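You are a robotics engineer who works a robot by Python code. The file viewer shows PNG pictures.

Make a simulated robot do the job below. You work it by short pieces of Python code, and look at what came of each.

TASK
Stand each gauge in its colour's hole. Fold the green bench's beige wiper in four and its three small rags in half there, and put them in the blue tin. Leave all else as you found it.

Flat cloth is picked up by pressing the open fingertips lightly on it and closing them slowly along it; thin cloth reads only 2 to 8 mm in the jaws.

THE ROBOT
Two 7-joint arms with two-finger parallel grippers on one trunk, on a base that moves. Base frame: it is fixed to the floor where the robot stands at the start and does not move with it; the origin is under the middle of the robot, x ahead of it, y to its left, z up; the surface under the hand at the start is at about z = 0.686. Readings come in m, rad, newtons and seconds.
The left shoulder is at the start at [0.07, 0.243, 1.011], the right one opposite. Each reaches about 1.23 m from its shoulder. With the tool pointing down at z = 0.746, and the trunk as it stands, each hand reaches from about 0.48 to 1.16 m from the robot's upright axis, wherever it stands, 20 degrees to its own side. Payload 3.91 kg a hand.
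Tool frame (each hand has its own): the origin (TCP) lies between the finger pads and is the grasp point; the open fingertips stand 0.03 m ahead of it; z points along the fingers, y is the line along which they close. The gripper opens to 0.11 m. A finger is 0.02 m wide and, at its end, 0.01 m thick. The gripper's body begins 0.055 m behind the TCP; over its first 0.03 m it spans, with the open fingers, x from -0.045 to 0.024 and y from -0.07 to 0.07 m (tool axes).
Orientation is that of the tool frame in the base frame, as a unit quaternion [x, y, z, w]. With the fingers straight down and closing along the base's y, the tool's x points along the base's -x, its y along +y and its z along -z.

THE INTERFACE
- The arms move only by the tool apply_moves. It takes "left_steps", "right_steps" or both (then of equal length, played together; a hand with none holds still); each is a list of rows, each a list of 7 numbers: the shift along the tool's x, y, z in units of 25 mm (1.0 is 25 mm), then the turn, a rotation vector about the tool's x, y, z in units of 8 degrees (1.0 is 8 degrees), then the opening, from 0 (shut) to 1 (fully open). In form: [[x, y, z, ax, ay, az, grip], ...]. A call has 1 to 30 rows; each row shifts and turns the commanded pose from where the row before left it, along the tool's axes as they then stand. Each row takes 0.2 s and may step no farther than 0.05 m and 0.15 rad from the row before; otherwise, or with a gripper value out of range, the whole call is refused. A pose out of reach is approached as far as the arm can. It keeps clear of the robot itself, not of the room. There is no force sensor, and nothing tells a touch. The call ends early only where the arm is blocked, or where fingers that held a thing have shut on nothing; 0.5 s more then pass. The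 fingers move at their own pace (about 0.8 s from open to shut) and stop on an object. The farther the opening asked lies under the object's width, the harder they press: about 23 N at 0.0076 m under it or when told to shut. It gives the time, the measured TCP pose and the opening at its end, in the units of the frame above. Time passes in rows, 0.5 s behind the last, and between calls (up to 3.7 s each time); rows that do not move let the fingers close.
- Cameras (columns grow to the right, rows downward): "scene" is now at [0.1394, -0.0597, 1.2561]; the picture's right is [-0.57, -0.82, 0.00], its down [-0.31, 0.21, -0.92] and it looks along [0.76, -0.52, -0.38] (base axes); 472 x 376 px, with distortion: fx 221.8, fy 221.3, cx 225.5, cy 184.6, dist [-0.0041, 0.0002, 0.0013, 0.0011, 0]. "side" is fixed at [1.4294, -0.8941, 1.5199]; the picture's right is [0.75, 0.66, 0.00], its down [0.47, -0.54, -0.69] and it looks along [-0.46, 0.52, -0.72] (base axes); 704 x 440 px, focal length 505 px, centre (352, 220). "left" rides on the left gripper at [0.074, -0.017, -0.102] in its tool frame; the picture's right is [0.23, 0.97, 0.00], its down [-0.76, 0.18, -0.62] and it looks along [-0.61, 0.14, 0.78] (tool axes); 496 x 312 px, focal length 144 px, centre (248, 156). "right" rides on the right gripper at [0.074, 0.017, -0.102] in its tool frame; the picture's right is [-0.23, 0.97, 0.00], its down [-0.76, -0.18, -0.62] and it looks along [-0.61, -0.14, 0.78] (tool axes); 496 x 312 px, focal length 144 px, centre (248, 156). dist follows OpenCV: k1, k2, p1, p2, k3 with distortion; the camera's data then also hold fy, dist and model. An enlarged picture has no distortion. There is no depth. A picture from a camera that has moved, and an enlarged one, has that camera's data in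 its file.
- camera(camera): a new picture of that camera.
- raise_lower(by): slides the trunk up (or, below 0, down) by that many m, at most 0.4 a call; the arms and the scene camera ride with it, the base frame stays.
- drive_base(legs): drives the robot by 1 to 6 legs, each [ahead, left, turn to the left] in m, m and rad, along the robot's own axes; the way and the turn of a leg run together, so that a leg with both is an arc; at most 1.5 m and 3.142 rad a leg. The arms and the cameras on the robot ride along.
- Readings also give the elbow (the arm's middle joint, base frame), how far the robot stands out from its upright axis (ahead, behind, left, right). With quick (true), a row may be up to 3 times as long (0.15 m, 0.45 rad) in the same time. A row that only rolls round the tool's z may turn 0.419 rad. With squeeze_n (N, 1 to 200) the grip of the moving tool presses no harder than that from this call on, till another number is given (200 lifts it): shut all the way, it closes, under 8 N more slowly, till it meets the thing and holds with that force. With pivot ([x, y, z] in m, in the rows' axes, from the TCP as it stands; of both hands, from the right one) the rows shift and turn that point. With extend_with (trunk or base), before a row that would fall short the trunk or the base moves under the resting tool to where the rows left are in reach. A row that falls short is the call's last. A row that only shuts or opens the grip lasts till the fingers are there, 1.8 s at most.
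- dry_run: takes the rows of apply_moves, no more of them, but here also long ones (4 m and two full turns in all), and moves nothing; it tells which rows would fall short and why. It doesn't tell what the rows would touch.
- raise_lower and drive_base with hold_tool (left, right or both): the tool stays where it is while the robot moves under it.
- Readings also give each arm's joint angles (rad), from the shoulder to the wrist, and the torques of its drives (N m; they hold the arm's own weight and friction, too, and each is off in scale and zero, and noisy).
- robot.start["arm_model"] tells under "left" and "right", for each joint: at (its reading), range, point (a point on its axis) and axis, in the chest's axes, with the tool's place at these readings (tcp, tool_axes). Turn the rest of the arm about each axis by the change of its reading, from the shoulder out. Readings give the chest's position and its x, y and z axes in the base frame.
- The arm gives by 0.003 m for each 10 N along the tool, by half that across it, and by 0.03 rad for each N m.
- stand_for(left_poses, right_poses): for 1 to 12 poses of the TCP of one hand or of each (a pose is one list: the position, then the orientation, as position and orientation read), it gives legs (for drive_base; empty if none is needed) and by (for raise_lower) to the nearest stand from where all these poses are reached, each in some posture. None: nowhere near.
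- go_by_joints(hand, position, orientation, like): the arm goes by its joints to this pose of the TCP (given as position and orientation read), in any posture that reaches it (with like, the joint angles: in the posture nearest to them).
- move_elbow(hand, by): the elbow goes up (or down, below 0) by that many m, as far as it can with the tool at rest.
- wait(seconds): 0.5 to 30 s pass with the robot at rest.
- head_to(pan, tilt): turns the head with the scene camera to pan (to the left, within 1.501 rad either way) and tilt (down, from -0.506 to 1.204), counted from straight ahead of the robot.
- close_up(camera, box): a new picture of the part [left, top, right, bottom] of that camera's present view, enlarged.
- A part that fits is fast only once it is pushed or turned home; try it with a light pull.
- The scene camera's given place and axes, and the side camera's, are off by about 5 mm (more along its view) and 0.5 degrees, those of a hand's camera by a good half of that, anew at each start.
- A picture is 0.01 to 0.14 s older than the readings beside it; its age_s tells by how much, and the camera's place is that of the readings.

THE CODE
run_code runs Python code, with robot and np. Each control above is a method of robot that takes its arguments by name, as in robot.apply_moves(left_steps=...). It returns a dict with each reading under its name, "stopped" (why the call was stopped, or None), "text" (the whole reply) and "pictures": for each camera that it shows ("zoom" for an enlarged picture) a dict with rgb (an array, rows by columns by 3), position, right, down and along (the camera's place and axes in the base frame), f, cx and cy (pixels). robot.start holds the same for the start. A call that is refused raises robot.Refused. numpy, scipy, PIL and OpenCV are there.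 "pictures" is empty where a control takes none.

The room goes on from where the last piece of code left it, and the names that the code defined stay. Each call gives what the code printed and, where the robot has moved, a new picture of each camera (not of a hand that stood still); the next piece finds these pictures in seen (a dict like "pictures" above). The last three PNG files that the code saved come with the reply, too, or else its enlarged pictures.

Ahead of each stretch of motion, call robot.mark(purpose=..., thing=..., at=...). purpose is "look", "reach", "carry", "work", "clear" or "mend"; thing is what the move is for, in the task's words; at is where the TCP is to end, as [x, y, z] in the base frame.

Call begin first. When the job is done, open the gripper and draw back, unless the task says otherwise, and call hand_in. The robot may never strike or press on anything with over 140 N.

Request:
begin()

```text
The code runs in /workdir/runs/start0.
time_s: 0.0
left_position: [0.766, -0.0486, 0.9044]
left_orientation: [0.0, 1.0, 0.0, 0.0]
left_width: 0.11
left_joint angles: [1.595, 0.4, -1.435, 1.681, 1.604, -1.707, 1.285]
left_joint torques: [50.73, -1.86, 23.25, 2.69, 0.59, 0.66, 0.46]
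left_elbow: [0.582, 0.419, 1.029]
right_position: [0.5562, -0.692, 0.9216]
right_orientation: [0.0, 1.0, 0.0, 0.0]
right_width: 0.11
right_joint angles: [-0.763, 1.487, 1.025, 1.913, 1.593, -1.831, 0.278]
right_joint torques: [18.36, 29.07, 17.11, 0.2, -0.02, 0.0, -0.07]
right_elbow: [0.074, -0.784, 0.987]
trunk travel left (down, up): [-0.456, 0.484]
robot x, y, heading: [-0.0004, 0.001, 0.001]
stands out: [0.82, 0.27, 0.5, 0.86]
chest position: [0.0081, -0.0043, 1.0102]
chest axes: [[1.0, 0.0002, -0.008], [-0.0002, 1.0, 0.0043], [0.008, -0.0043, 1.0]]
head pan, tilt: [-0.6, 0.382]
at 0 s; pictures: scene, right, left, side
```

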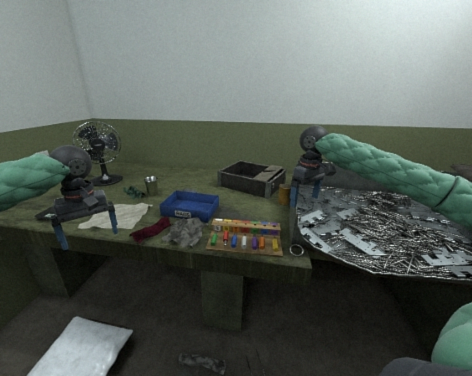

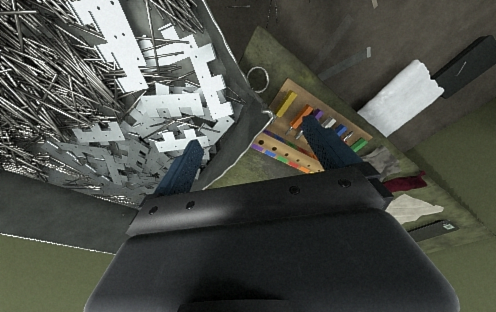

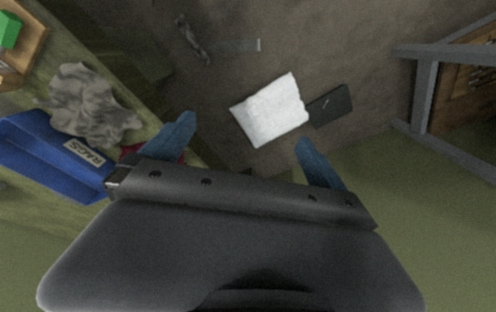

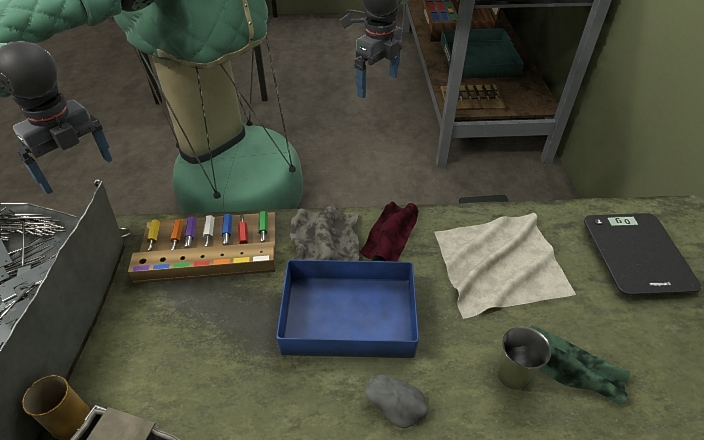

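```python
from PIL import Image
import cv2, json
print(robot.start.keys())
for k,v in robot.start['pictures'].items():
    print(k,{a:b for a,b in v.items() if a!='rgb'})
print(robot.start['arm_model'])
r1=robot.close_up(camera='side',box=[115,195,295,305])
r2=robot.close_up(camera='side',box=[270,180,450,290])
r3=robot.close_up(camera='side',box=[410,190,630,330])
print(r1['text'])
print({a:b for a,b in r1['pictures']['zoom'].items() if a!='rgb'}, r1['pictures']['zoom']['rgb'].shape)
```

```text
dict_keys(['stopped', 'text', 'time_s', 'left_position', 'left_orientation', 'left_width', 'left_joint angles', 'left_joint torques', 'left_elbow', 'right_position', 'right_orientation', 'right_width', 'right_joint angles', 'right_joint torques', 'right_elbow', 'trunk travel left (down, up)', 'robot x, y, heading', 'stands out', 'chest position', 'chest axes', 'head pan, tilt', 'pictures', 'arm_model'])
scene {'position': array([ 0.1394, -0.0597,  1.2561]), 'right': array([-0.5654, -0.8248,  0.001 ]), 'down': array([-0.3147,  0.2146, -0.9246]), 'along': array([ 0.7624, -0.5231, -0.3809]), 'f': 221.8, 'cx': 225.5, 'cy': 184.6, 'fy': 221.3, 'dist': array([-0.0041,  0.0002,  0.0013,  0.0011,  0.    ]), 'model': 'radial', 'age_s': 0.04}
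right {'position': array([ 0.4827, -0.6752,  1.0234]), 'right': array([ 2.251e-01,  9.743e-01, -6.000e-04]), 'down': array([ 0.7622, -0.1757,  0.6231]), 'along': array([ 0.607 , -0.1406, -0.7822]), 'f': 143.5, 'cx': 248.0, 'cy': 156.0, 'age_s': 0.042}
left {'position': array([ 0.6919, -0.0651,  1.0065]), 'right': array([-2.296e-01,  9.733e-01,  5.000e-04]), 'down': array([0.7609, 0.1792, 0.6237]), 'along': array([ 0.6069,  0.1436, -0.7817]), 'f': 143.5, 'cx': 248.0, 'cy': 156.0, 'age_s': 0.041}
side {'position': array([ 1.4294, -0.8941,  1.5199]), 'right': array([0.7521, 0.6591, 0.    ]), 'down': array([ 0.4749, -0.5419, -0.6934]), 'along': array([-0.457 ,  0.5215, -0.7206]), 'f': 505.3, 'cx': 352.0, 'cy': 220.0, 'age_s': 0.06}
{'left': {'at': [1.59593, 0.39985, -1.43414, 1.68023, 1.60326, -1.7078, 1.28386], 'range': [[-1.15192, 2.96706], [-0.40143, 2.56563], [-2.56563, 2.56563], [0.03491, 2.51327], [-2.86234, 2.86234], [-2.00713, 2.00713], [-3.00197, 3.00197]], 'point': [[0.0619, 0.1602, 0.0006], [0.0619, 0.2468, 0.0002], [0.2113, 0.31, 0.0049], [0.5739, 0.4236, 0.0214], [0.6539, 0.2827, 0.0469], [0.7483, -0.0395, 0.0973], [0.7492, -0.0399, 0.0423]], 'axis': [[0.0, -1.0, 0.0043], [-0.0331, 0.0043, 0.9994], [-0.9206, -0.3894, -0.0288], [0.0857, -0.1296, -0.9878], [-0.2782, 0.949, -0.1487], [-0.959, -0.2832, -0.0133], [-0.0162, 0.008, 0.9998]], 'slides': [False, False, False, False, False, False, False], 'tcp': [0.7514, -0.041, -0.0927], 'tool_axes': [[-0.9999, -0.0001, -0.0162], [0.0, 1.0, -0.008], [0.0162, -0.008, -0.9998]]}, 'right': {'at': [-0.76236, 1.48615, 1.02451, 1.91218, 1.59349, -1.83068, 0.27716], 'range': [[-1.15192, 2.96706], [-0.40143, 2.56563], [-2.56563, 2.56563], [0.03491, 2.51327], [-2.86234, 2.86234], [-2.00713, 2.00713], [-3.00197, 3.00197]], 'point':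 [[0.0619, -0.1515, 0.0019], [0.0619, -0.2382, 0.0023], [0.0525, -0.3999, -0.007], [0.0663, -0.7798, -0.0189], [0.2241, -0.773, 0.0253], [0.5382, -0.6824, 0.1166], [0.5391, -0.6829, 0.0616]], 'axis': [[0.0, -1.0, 0.0043], [-0.7287, 0.0029, 0.6848], [-0.0579, -0.9967, -0.0573], [-0.2682, -0.0398, 0.9626], [0.9255, 0.2667, 0.2689], [0.2734, -0.9618, 0.0128], [0.0154, -0.009, -0.9998]], 'slides': [False, False, False, False, False, False, False], 'tcp': [0.5412, -0.6842, -0.0734], 'tool_axes': [[-0.9999, 0.0002, -0.0154], [0.0003, 1.0, -0.009], [0.0154, -0.009, -0.9998]]}}
3.91 times; it has an f, cx and cy of its own
{'position': array([ 1.4294, -0.8941,  1.5199]), 'right': array([0.7521, 0.6591, 0.    ]), 'down': array([ 0.4749, -0.5419, -0.6934]), 'along': array([-0.457 ,  0.5215, -0.7206]), 'f': 1976.1, 'cx': 926.9, 'cy': 102.7, 'age_s': 0.06} (440, 704, 3)
at 0 s; pictures: 002_zoom.png, 003_zoom.png, 004_zoom.png
```

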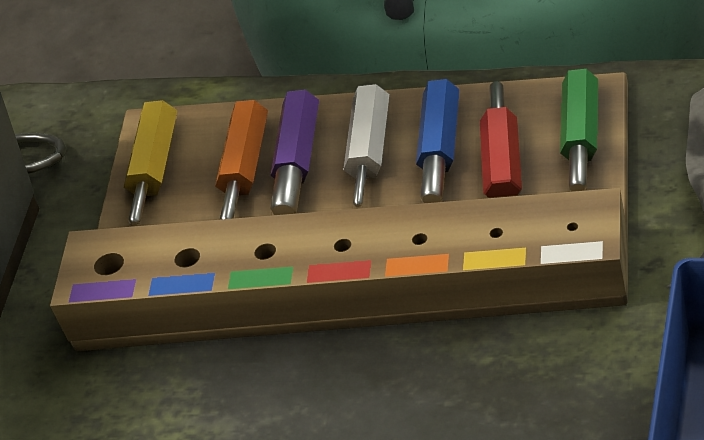

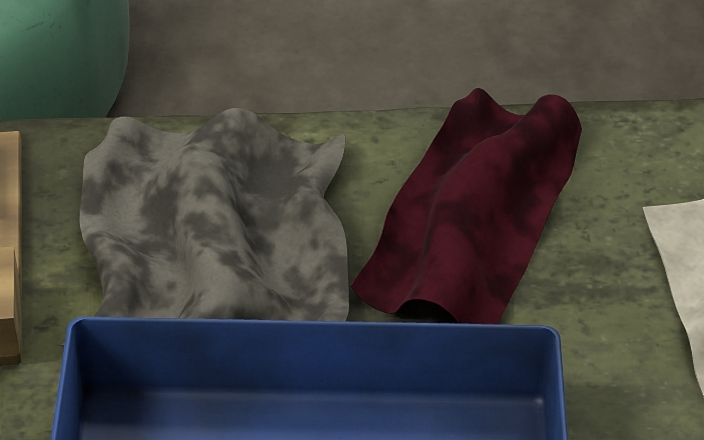

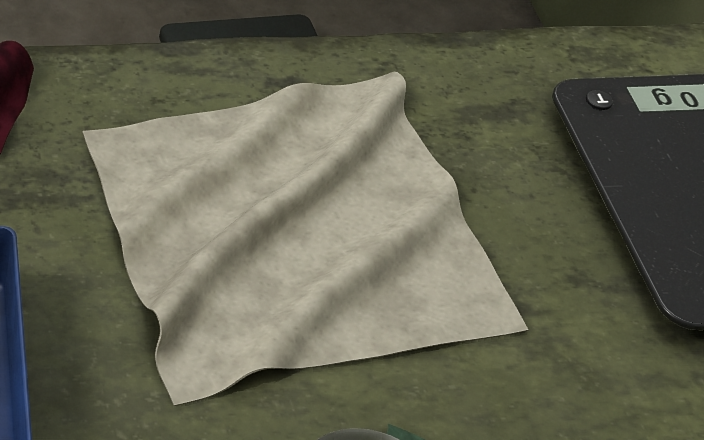

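```python
r4=robot.close_up(camera='side',box=[480,300,660,420])
r5=robot.close_up(camera='side',box=[330,340,480,435])
r6=robot.close_up(camera='scene',box=[60,150,300,280])
```

```text
at 0 s; pictures: 005_zoom.png, 006_zoom.png, 007_zoom.png
```

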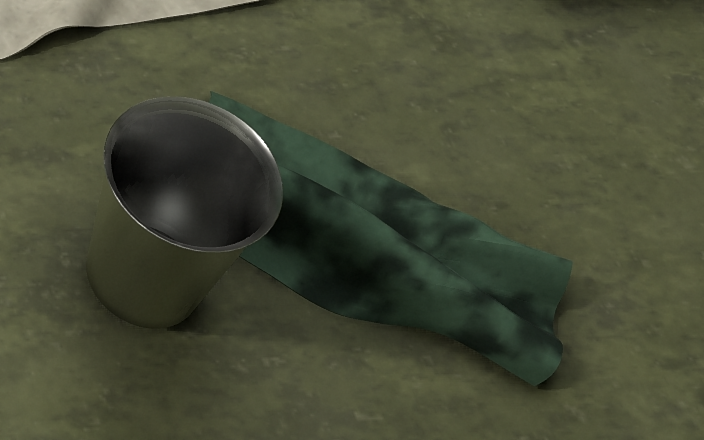

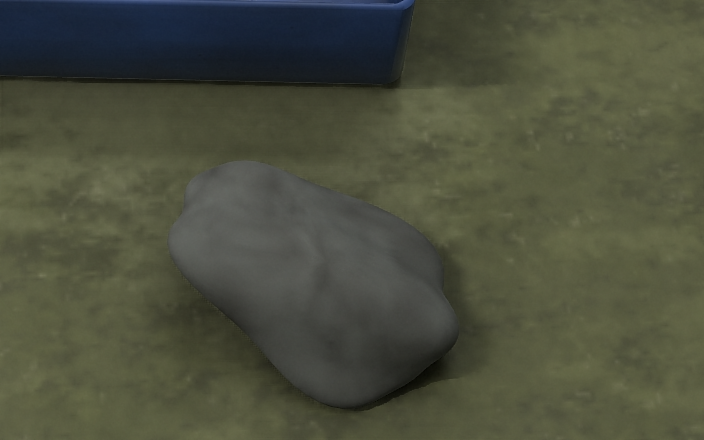

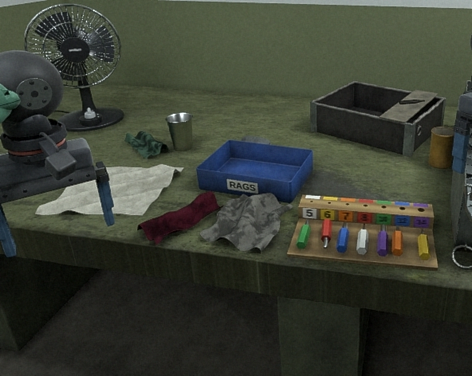

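```python
from scipy.spatial.transform import Rotation as Rot
np.set_printoptions(precision=4,suppress=True,linewidth=150)
def ray(c,u,v):
    x=(u-c['cx'])/c['f']; y=(v-c['cy'])/c.get('fy',c['f'])
    if 'dist' in c:
        K=np.array([[c['f'],0,c['cx']],[0,c['fy'],c['cy']],[0,0,1]])
        x,y=cv2.undistortPoints(np.array([[[u,v]]],float),K,np.array(c['dist']))[0,0]
    d=c['along']+x*c['right']+y*c['down']
    return np.array(c['position']),d/np.linalg.norm(d)
def onz(c,u,v,z):
    o,d=ray(c,u,v); return o+d*(z-o[2])/d[2]
def proj(c,P):
    P=np.asarray(P,float); q=P-c['position']
    x=q@c['right']/(q@c['along']); y=q@c['down']/(q@c['along'])
    if 'dist' in c:
        k1,k2,p1,p2,k3=c['dist']; r2=x*x+y*y; s=1+k1*r2+k2*r2*r2
        x,y=x*s+2*p1*x*y+p2*(r2+2*x*x), y*s+p1*(r2+2*y*y)+2*p2*x*y
    return np.stack([c['cx']+c['f']*x,c['cy']+c.get('fy',c['f'])*y],-1)
def tri(obs):
    A=np.zeros((3,3));b=np.zeros(3)
    for c,u,v in obs:
        o,d=ray(c,u,v);M=np.eye(3)-np.outer(d,d);A+=M;b+=M@o
    P=np.linalg.solve(A,b)
    return P,[np.linalg.norm(np.cross(P-ray(c,u,v)[0],ray(c,u,v)[1])) for c,u,v in obs]
S0=robot.start['pictures']['side']
Z=lambda r:r['pictures']['zoom']
z1,z2,z3,z4,z5,z6=map(Z,(r1,r2,r3,r4,r5,r6))
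for c,p in [(z1,(0,86)),(z1,(700,58)),(z2,(30,119)),(z2,(700,99)),(z3,(60,45)),(z3,(700,25))]:
    print(onz(c,*p,0.686))
# triangulation
print(tri([(z1,628,73),(z6,288,253)]))
print(tri([(z3,83,131),(z6,140,216)]))
print(tri([(z3,173,405),(z6,184,167)]))
print(tri([(z2,351,289),(z6,219,206)]))
r7=robot.close_up(camera='scene',box=[200,205,290,265])
r8=robot.close_up(camera='scene',box=[125,180,225,255])
r9=robot.close_up(camera='scene',box=[70,165,170,240])
```

```text
[ 0.4799 -0.641   0.686 ]
[ 0.7739 -0.3522  0.686 ]
[ 0.7467 -0.3788  0.686 ]
[ 1.0384 -0.1004  0.686 ]
[ 1.     -0.1351  0.686 ]
[1.3535 0.2036 0.686 ]
(array([ 0.7617, -0.3965,  0.699 ]), [np.float64(0.0006482407367190794), np.float64(0.0006482407367188753)])
(array([ 1.0671, -0.1915,  0.6913]), [np.float64(0.007718569864528388), np.float64(0.007718569864528218)])
(array([ 1.2407, -0.3477,  0.6969]), [np.float64(0.007274266114623823), np.float64(0.007274266114623713)])
(array([ 0.9891, -0.353 ,  0.7017]), [np.float64(0.009980075253691918), np.float64(0.009980075253691954)])
at 0 s; pictures: 008_zoom.png, 009_zoom.png, 010_zoom.png
```

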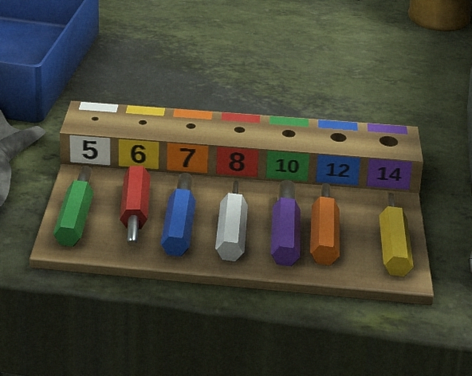

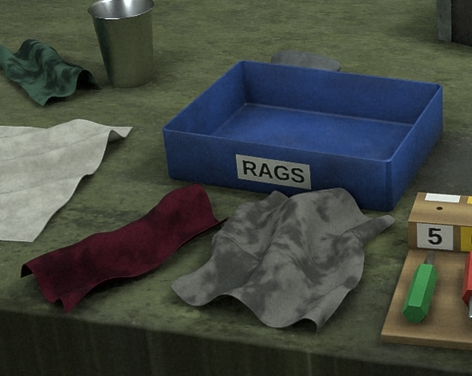

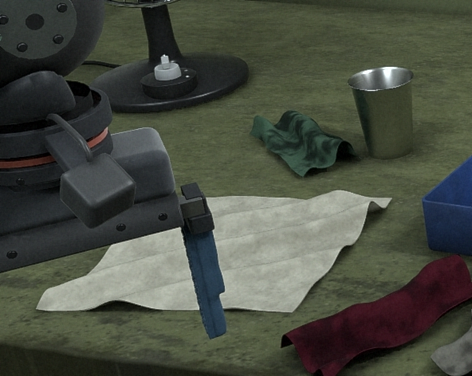

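```python
ang=np.radians(-46.0)
N=np.array([np.cos(ang),np.sin(ang),0]);A=np.array([-np.sin(ang),np.cos(ang),0]);UP=np.array([0,0,1.])
RB=np.stack([N,A,UP],1)   # bench->base
def W(p): return np.asarray(p,float)@RB.T
def B(p): return np.asarray(p,float)@RB
def top(c,n0,n1,a0,a1,z,ppm=1500,grid=0.05,name=None):
    ns=np.arange(n1,n0,-1/ppm);as_=np.arange(a1,a0,-1/ppm)
    aa,nn=np.meshgrid(as_,ns)
    P=W(np.stack([nn,aa,np.full_like(nn,z)],-1))
    uv=proj(c,P).astype(np.float32)
    im=cv2.remap(np.ascontiguousarray(c['rgb']),uv[...,0]-0.5,uv[...,1]-0.5,cv2.INTER_CUBIC)
    if grid:
        ov=im.copy()
        for n in np.arange(np.ceil(n0/grid)*grid,n1,grid):
            y=int(round((n1-n)*ppm));cv2.line(ov,(0,y),(im.shape[1],y),(255,255,0),1);cv2.putText(im,'%.2f'%n,(2,y-2),0,0.4,(255,255,0),1);cv2.putText(ov,'%.2f'%n,(2,y-2),0,0.4,(255,255,0),1)
        for a in np.arange(np.ceil(a0/grid)*grid,a1,grid):
            x=int(round((a1-a)*ppm));cv2.line(ov,(x,0),(x,im.shape[0]),(255,255,0),1);cv2.putText(im,'%.2f'%a,(x+2,12),0,0.4,(255,255,0),1);cv2.putText(ov,'%.2f'%a,(x+2,12),0,0.4,(255,255,0),1)
        im=cv2.addWeighted(ov,0.3,im,0.7,0)
    if name: Image.fromarray(im).save(name)
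    return im
top(S0,0.72,1.45,-0.15,1.15,0.686,ppm=1000,name='top.png')
ra=robot.close_up(camera='side',box=[390,0,630,170]);Image.fromarray(Z(ra)['rgb']).save('shelf.png')
rb=robot.close_up(camera='scene',box=[0,220,330,376]);Image.fromarray(Z(rb)['rgb']).save('floor.png')
H0=robot.start['pictures']['scene']
for nm,p in dict(bag=(132,330),bag2=(75,318),rag=(200,362),leg=(203,326),leg2=(241,330)).items(): print(nm,B(onz(H0,*p,0)))
L0=robot.start['pictures']['left']
for nm,p in dict(b1=(230,108),b2=(290,72),b3=(308,118),b4=(254,148),rag=(178,16),rag2=(208,60),box=(345,85),shelf=(395,52)).items(): print(nm,B(onz(L0,*p,0.02)))
print(B(robot.start['left_position']),B(robot.start['right_position']),B(S0['position']))
```

```text
bag [0.8712 0.7555 0.    ]
bag2 [0.867  1.1364 0.    ]
rag [0.7933 0.3236 0.    ]
leg [0.9768 0.3634 0.    ]
leg2 [0.9982 0.1431 0.    ]
b1 [0.8187 0.699  0.02  ]
b2 [0.3836 0.7042 0.02  ]
b3 [0.3743 1.0486 0.02  ]
b4 [0.8417 1.0811 0.02  ]
rag [0.7742 0.1911 0.02  ]
rag2 [0.7665 0.4068 0.02  ]
box [0.1107 0.9497 0.02  ]
shelf [-0.1541  0.9107  0.02  ]
[0.5671 0.5173 0.9044] [ 0.8842 -0.0806  0.9216] [1.6361 0.4071 1.5199]
at 0 s; pictures: top.png, shelf.png, floor.png
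```

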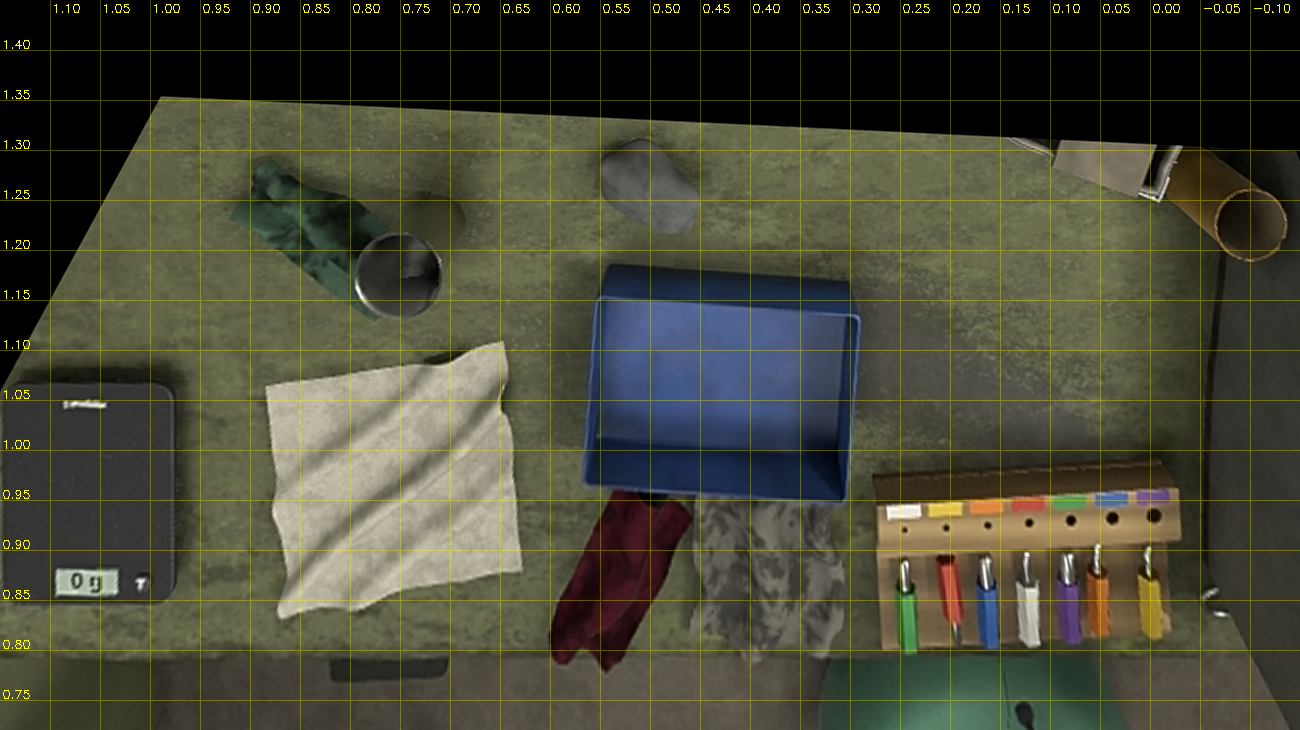

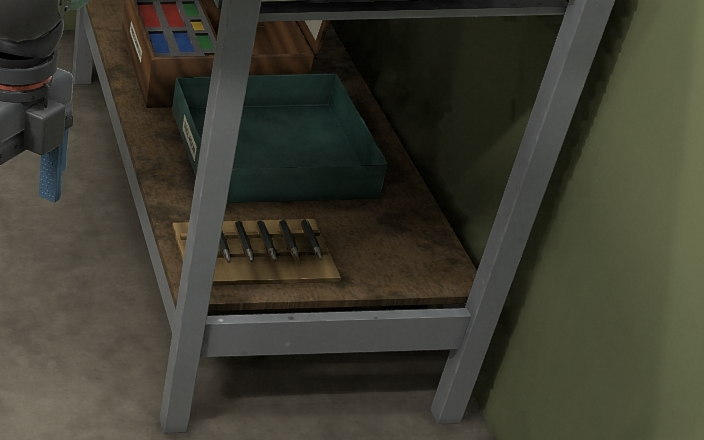

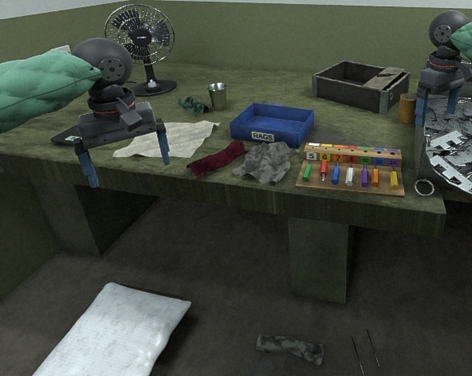

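```python
def zoom(cam,u,v,k=6,name=None,up=1):
    w,h={'side':(704,440),'scene':(472,376),'left':(496,312),'right':(496,312)}[cam]
    bw,bh=w/k,h/k
    l=min(max(u-bw/2,0),w-bw);t=min(max(v-bh/2,0),h-bh)
    r=robot.close_up(camera=cam,box=[int(round(l)),int(round(t)),int(round(l+bw)),int(round(t+bh))])
    c=r['pictures']['zoom']
    if name: show(c,name,up)
    return c
def show(c,name,up=2,pts=None,crop=None,ticks=True):
    im=np.ascontiguousarray(c['rgb'])
    x0=y0=0
    if crop: 
        x0,y0,x1,y1=crop; im=im[y0:y1,x0:x1]
    im=cv2.resize(im,None,fx=up,fy=up,interpolation=cv2.INTER_CUBIC)
    if pts is not None:
        for p in pts:
            q=((np.array(p)-[x0,y0])*up); cv2.drawMarker(im,(int(round(q[0]-.5)),int(round(q[1]-.5))),(0,255,255),cv2.MARKER_CROSS,9,1)
    Image.fromarray(im).save(name)
sA=zoom('side',172,246,name='a.png',up=2)
sB=zoom('side',235,243,name='b.png',up=2)
hA=zoom('scene',244,236,k=5.5,name='c.png',up=3)
```

```text
at 0 s; pictures: a.png, b.png, c.png
```

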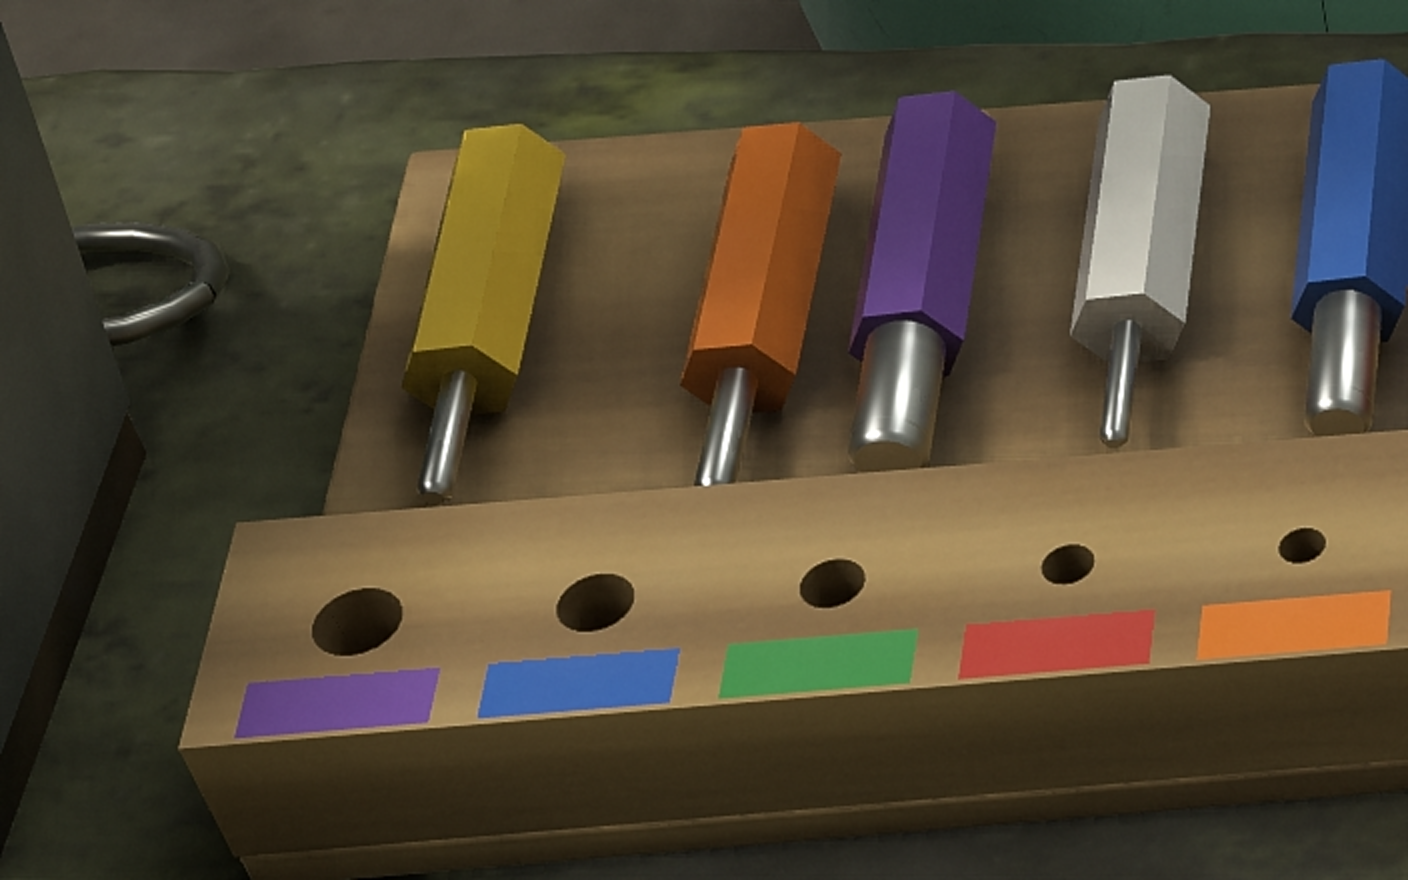

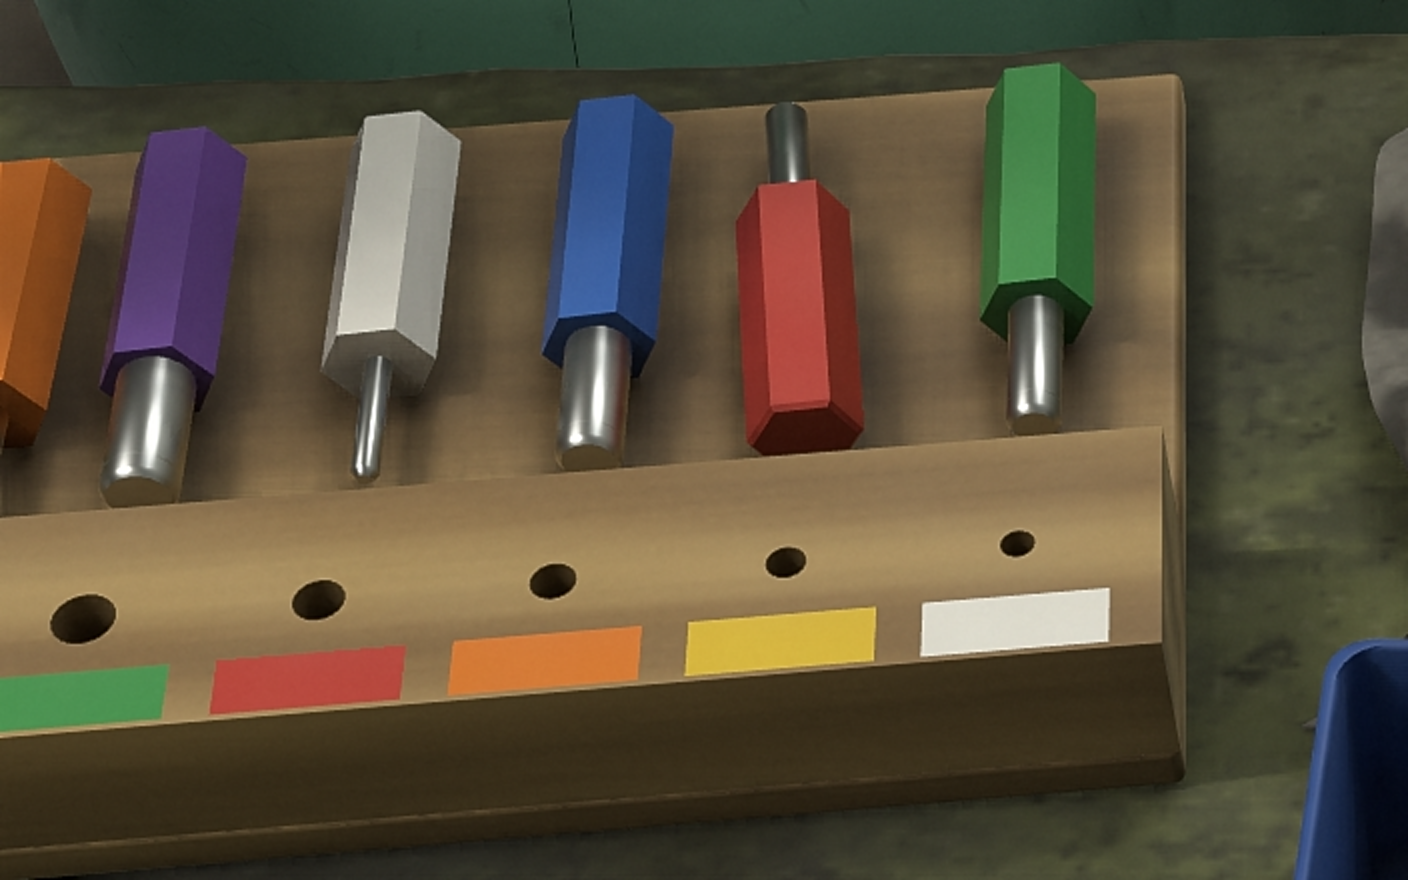

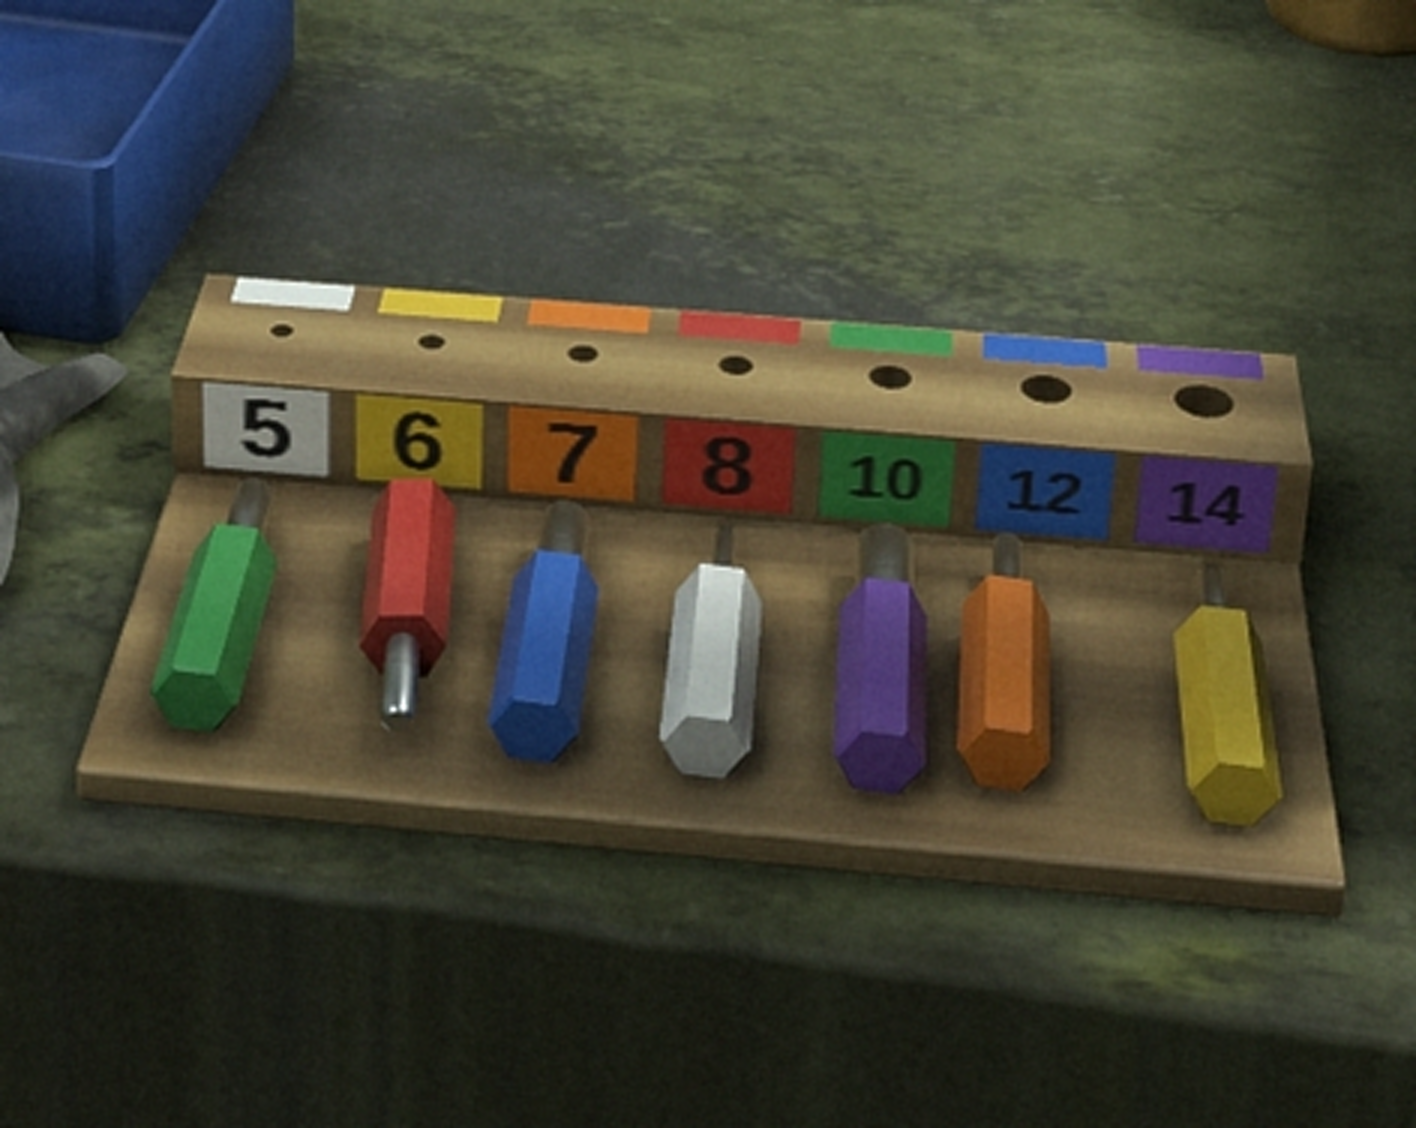

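```python
gA=zoom('right',285,150,k=5,name='a.png',up=2)
sF=zoom('side',68,160,k=5,name='b.png',up=2)
hF=zoom('scene',305,195,k=6,name='c.png',up=2)
```

```text
at 0 s; pictures: a.png, b.png, c.png
```

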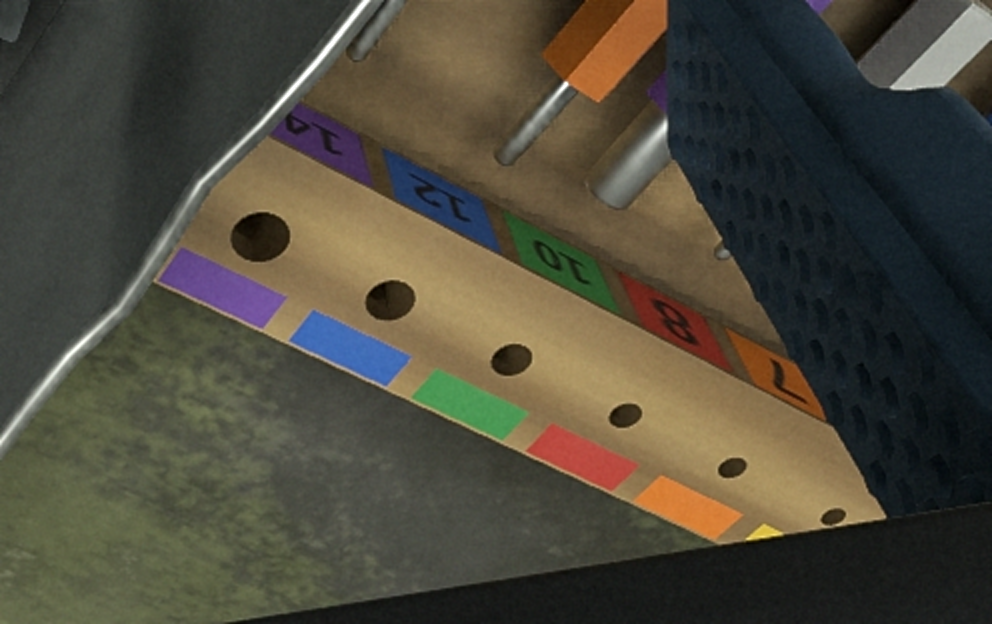

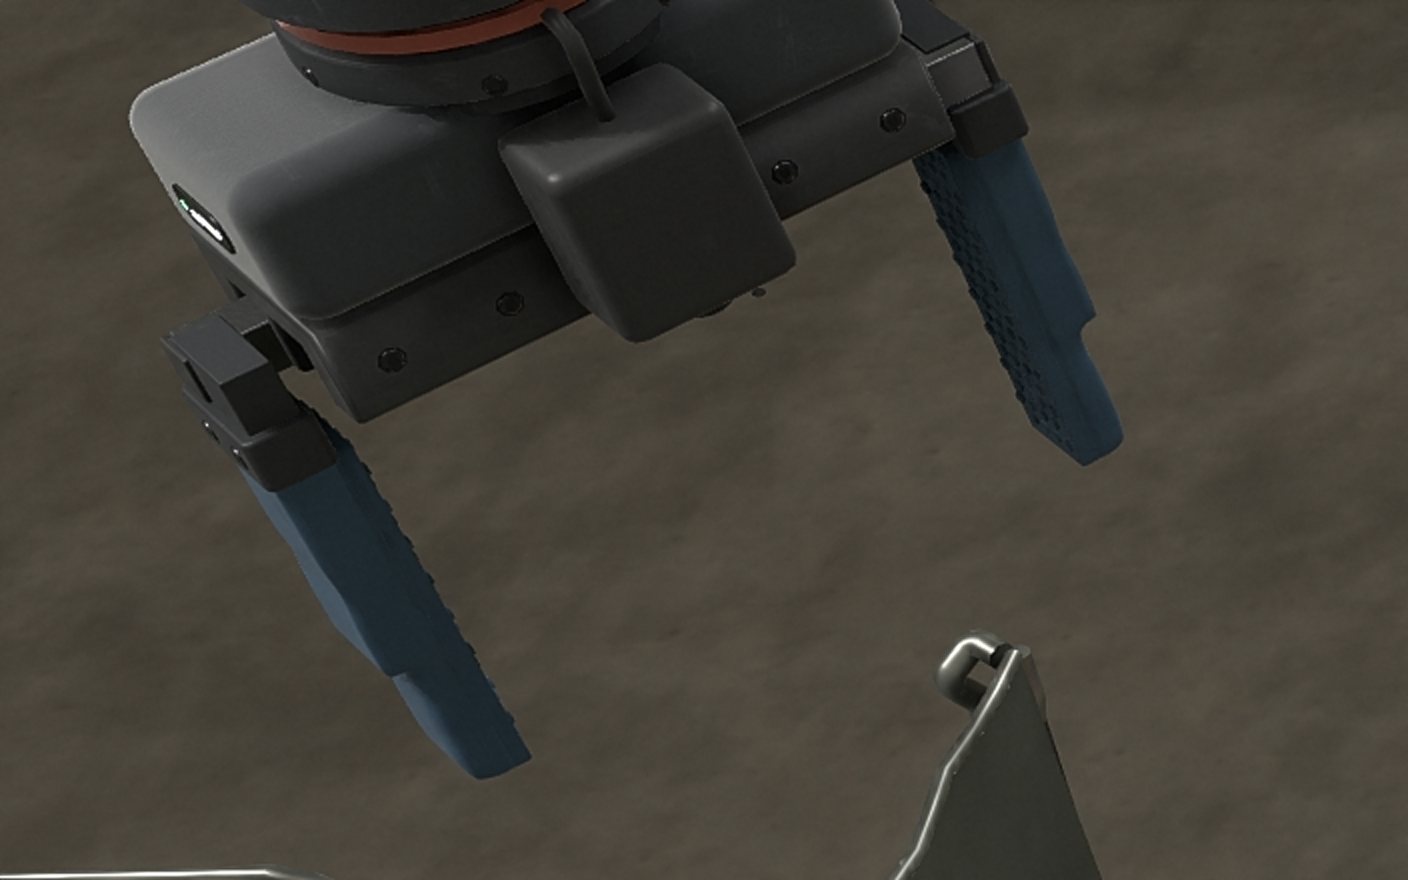

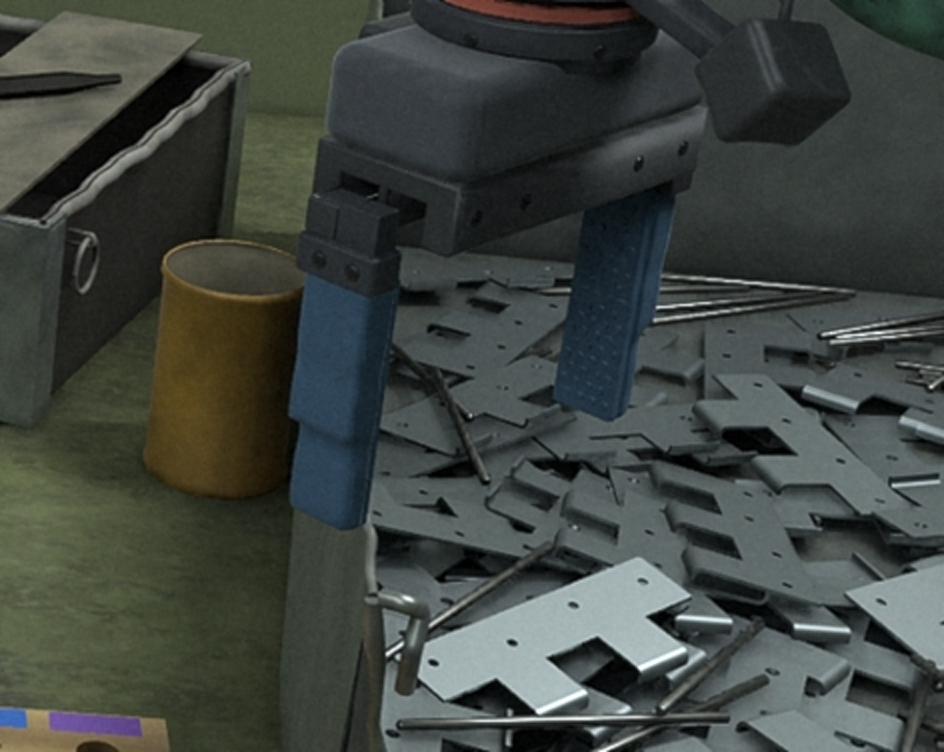

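```python
sG=zoom('side',378,75,k=6,name='a.png',up=2)
hG=zoom('scene',88,230,k=5,name='b.png',up=2)
hB=zoom('scene',350,230,k=2.4,name='c.png',up=2)
```

```text
at 0 s; pictures: a.png, b.png, c.png
```

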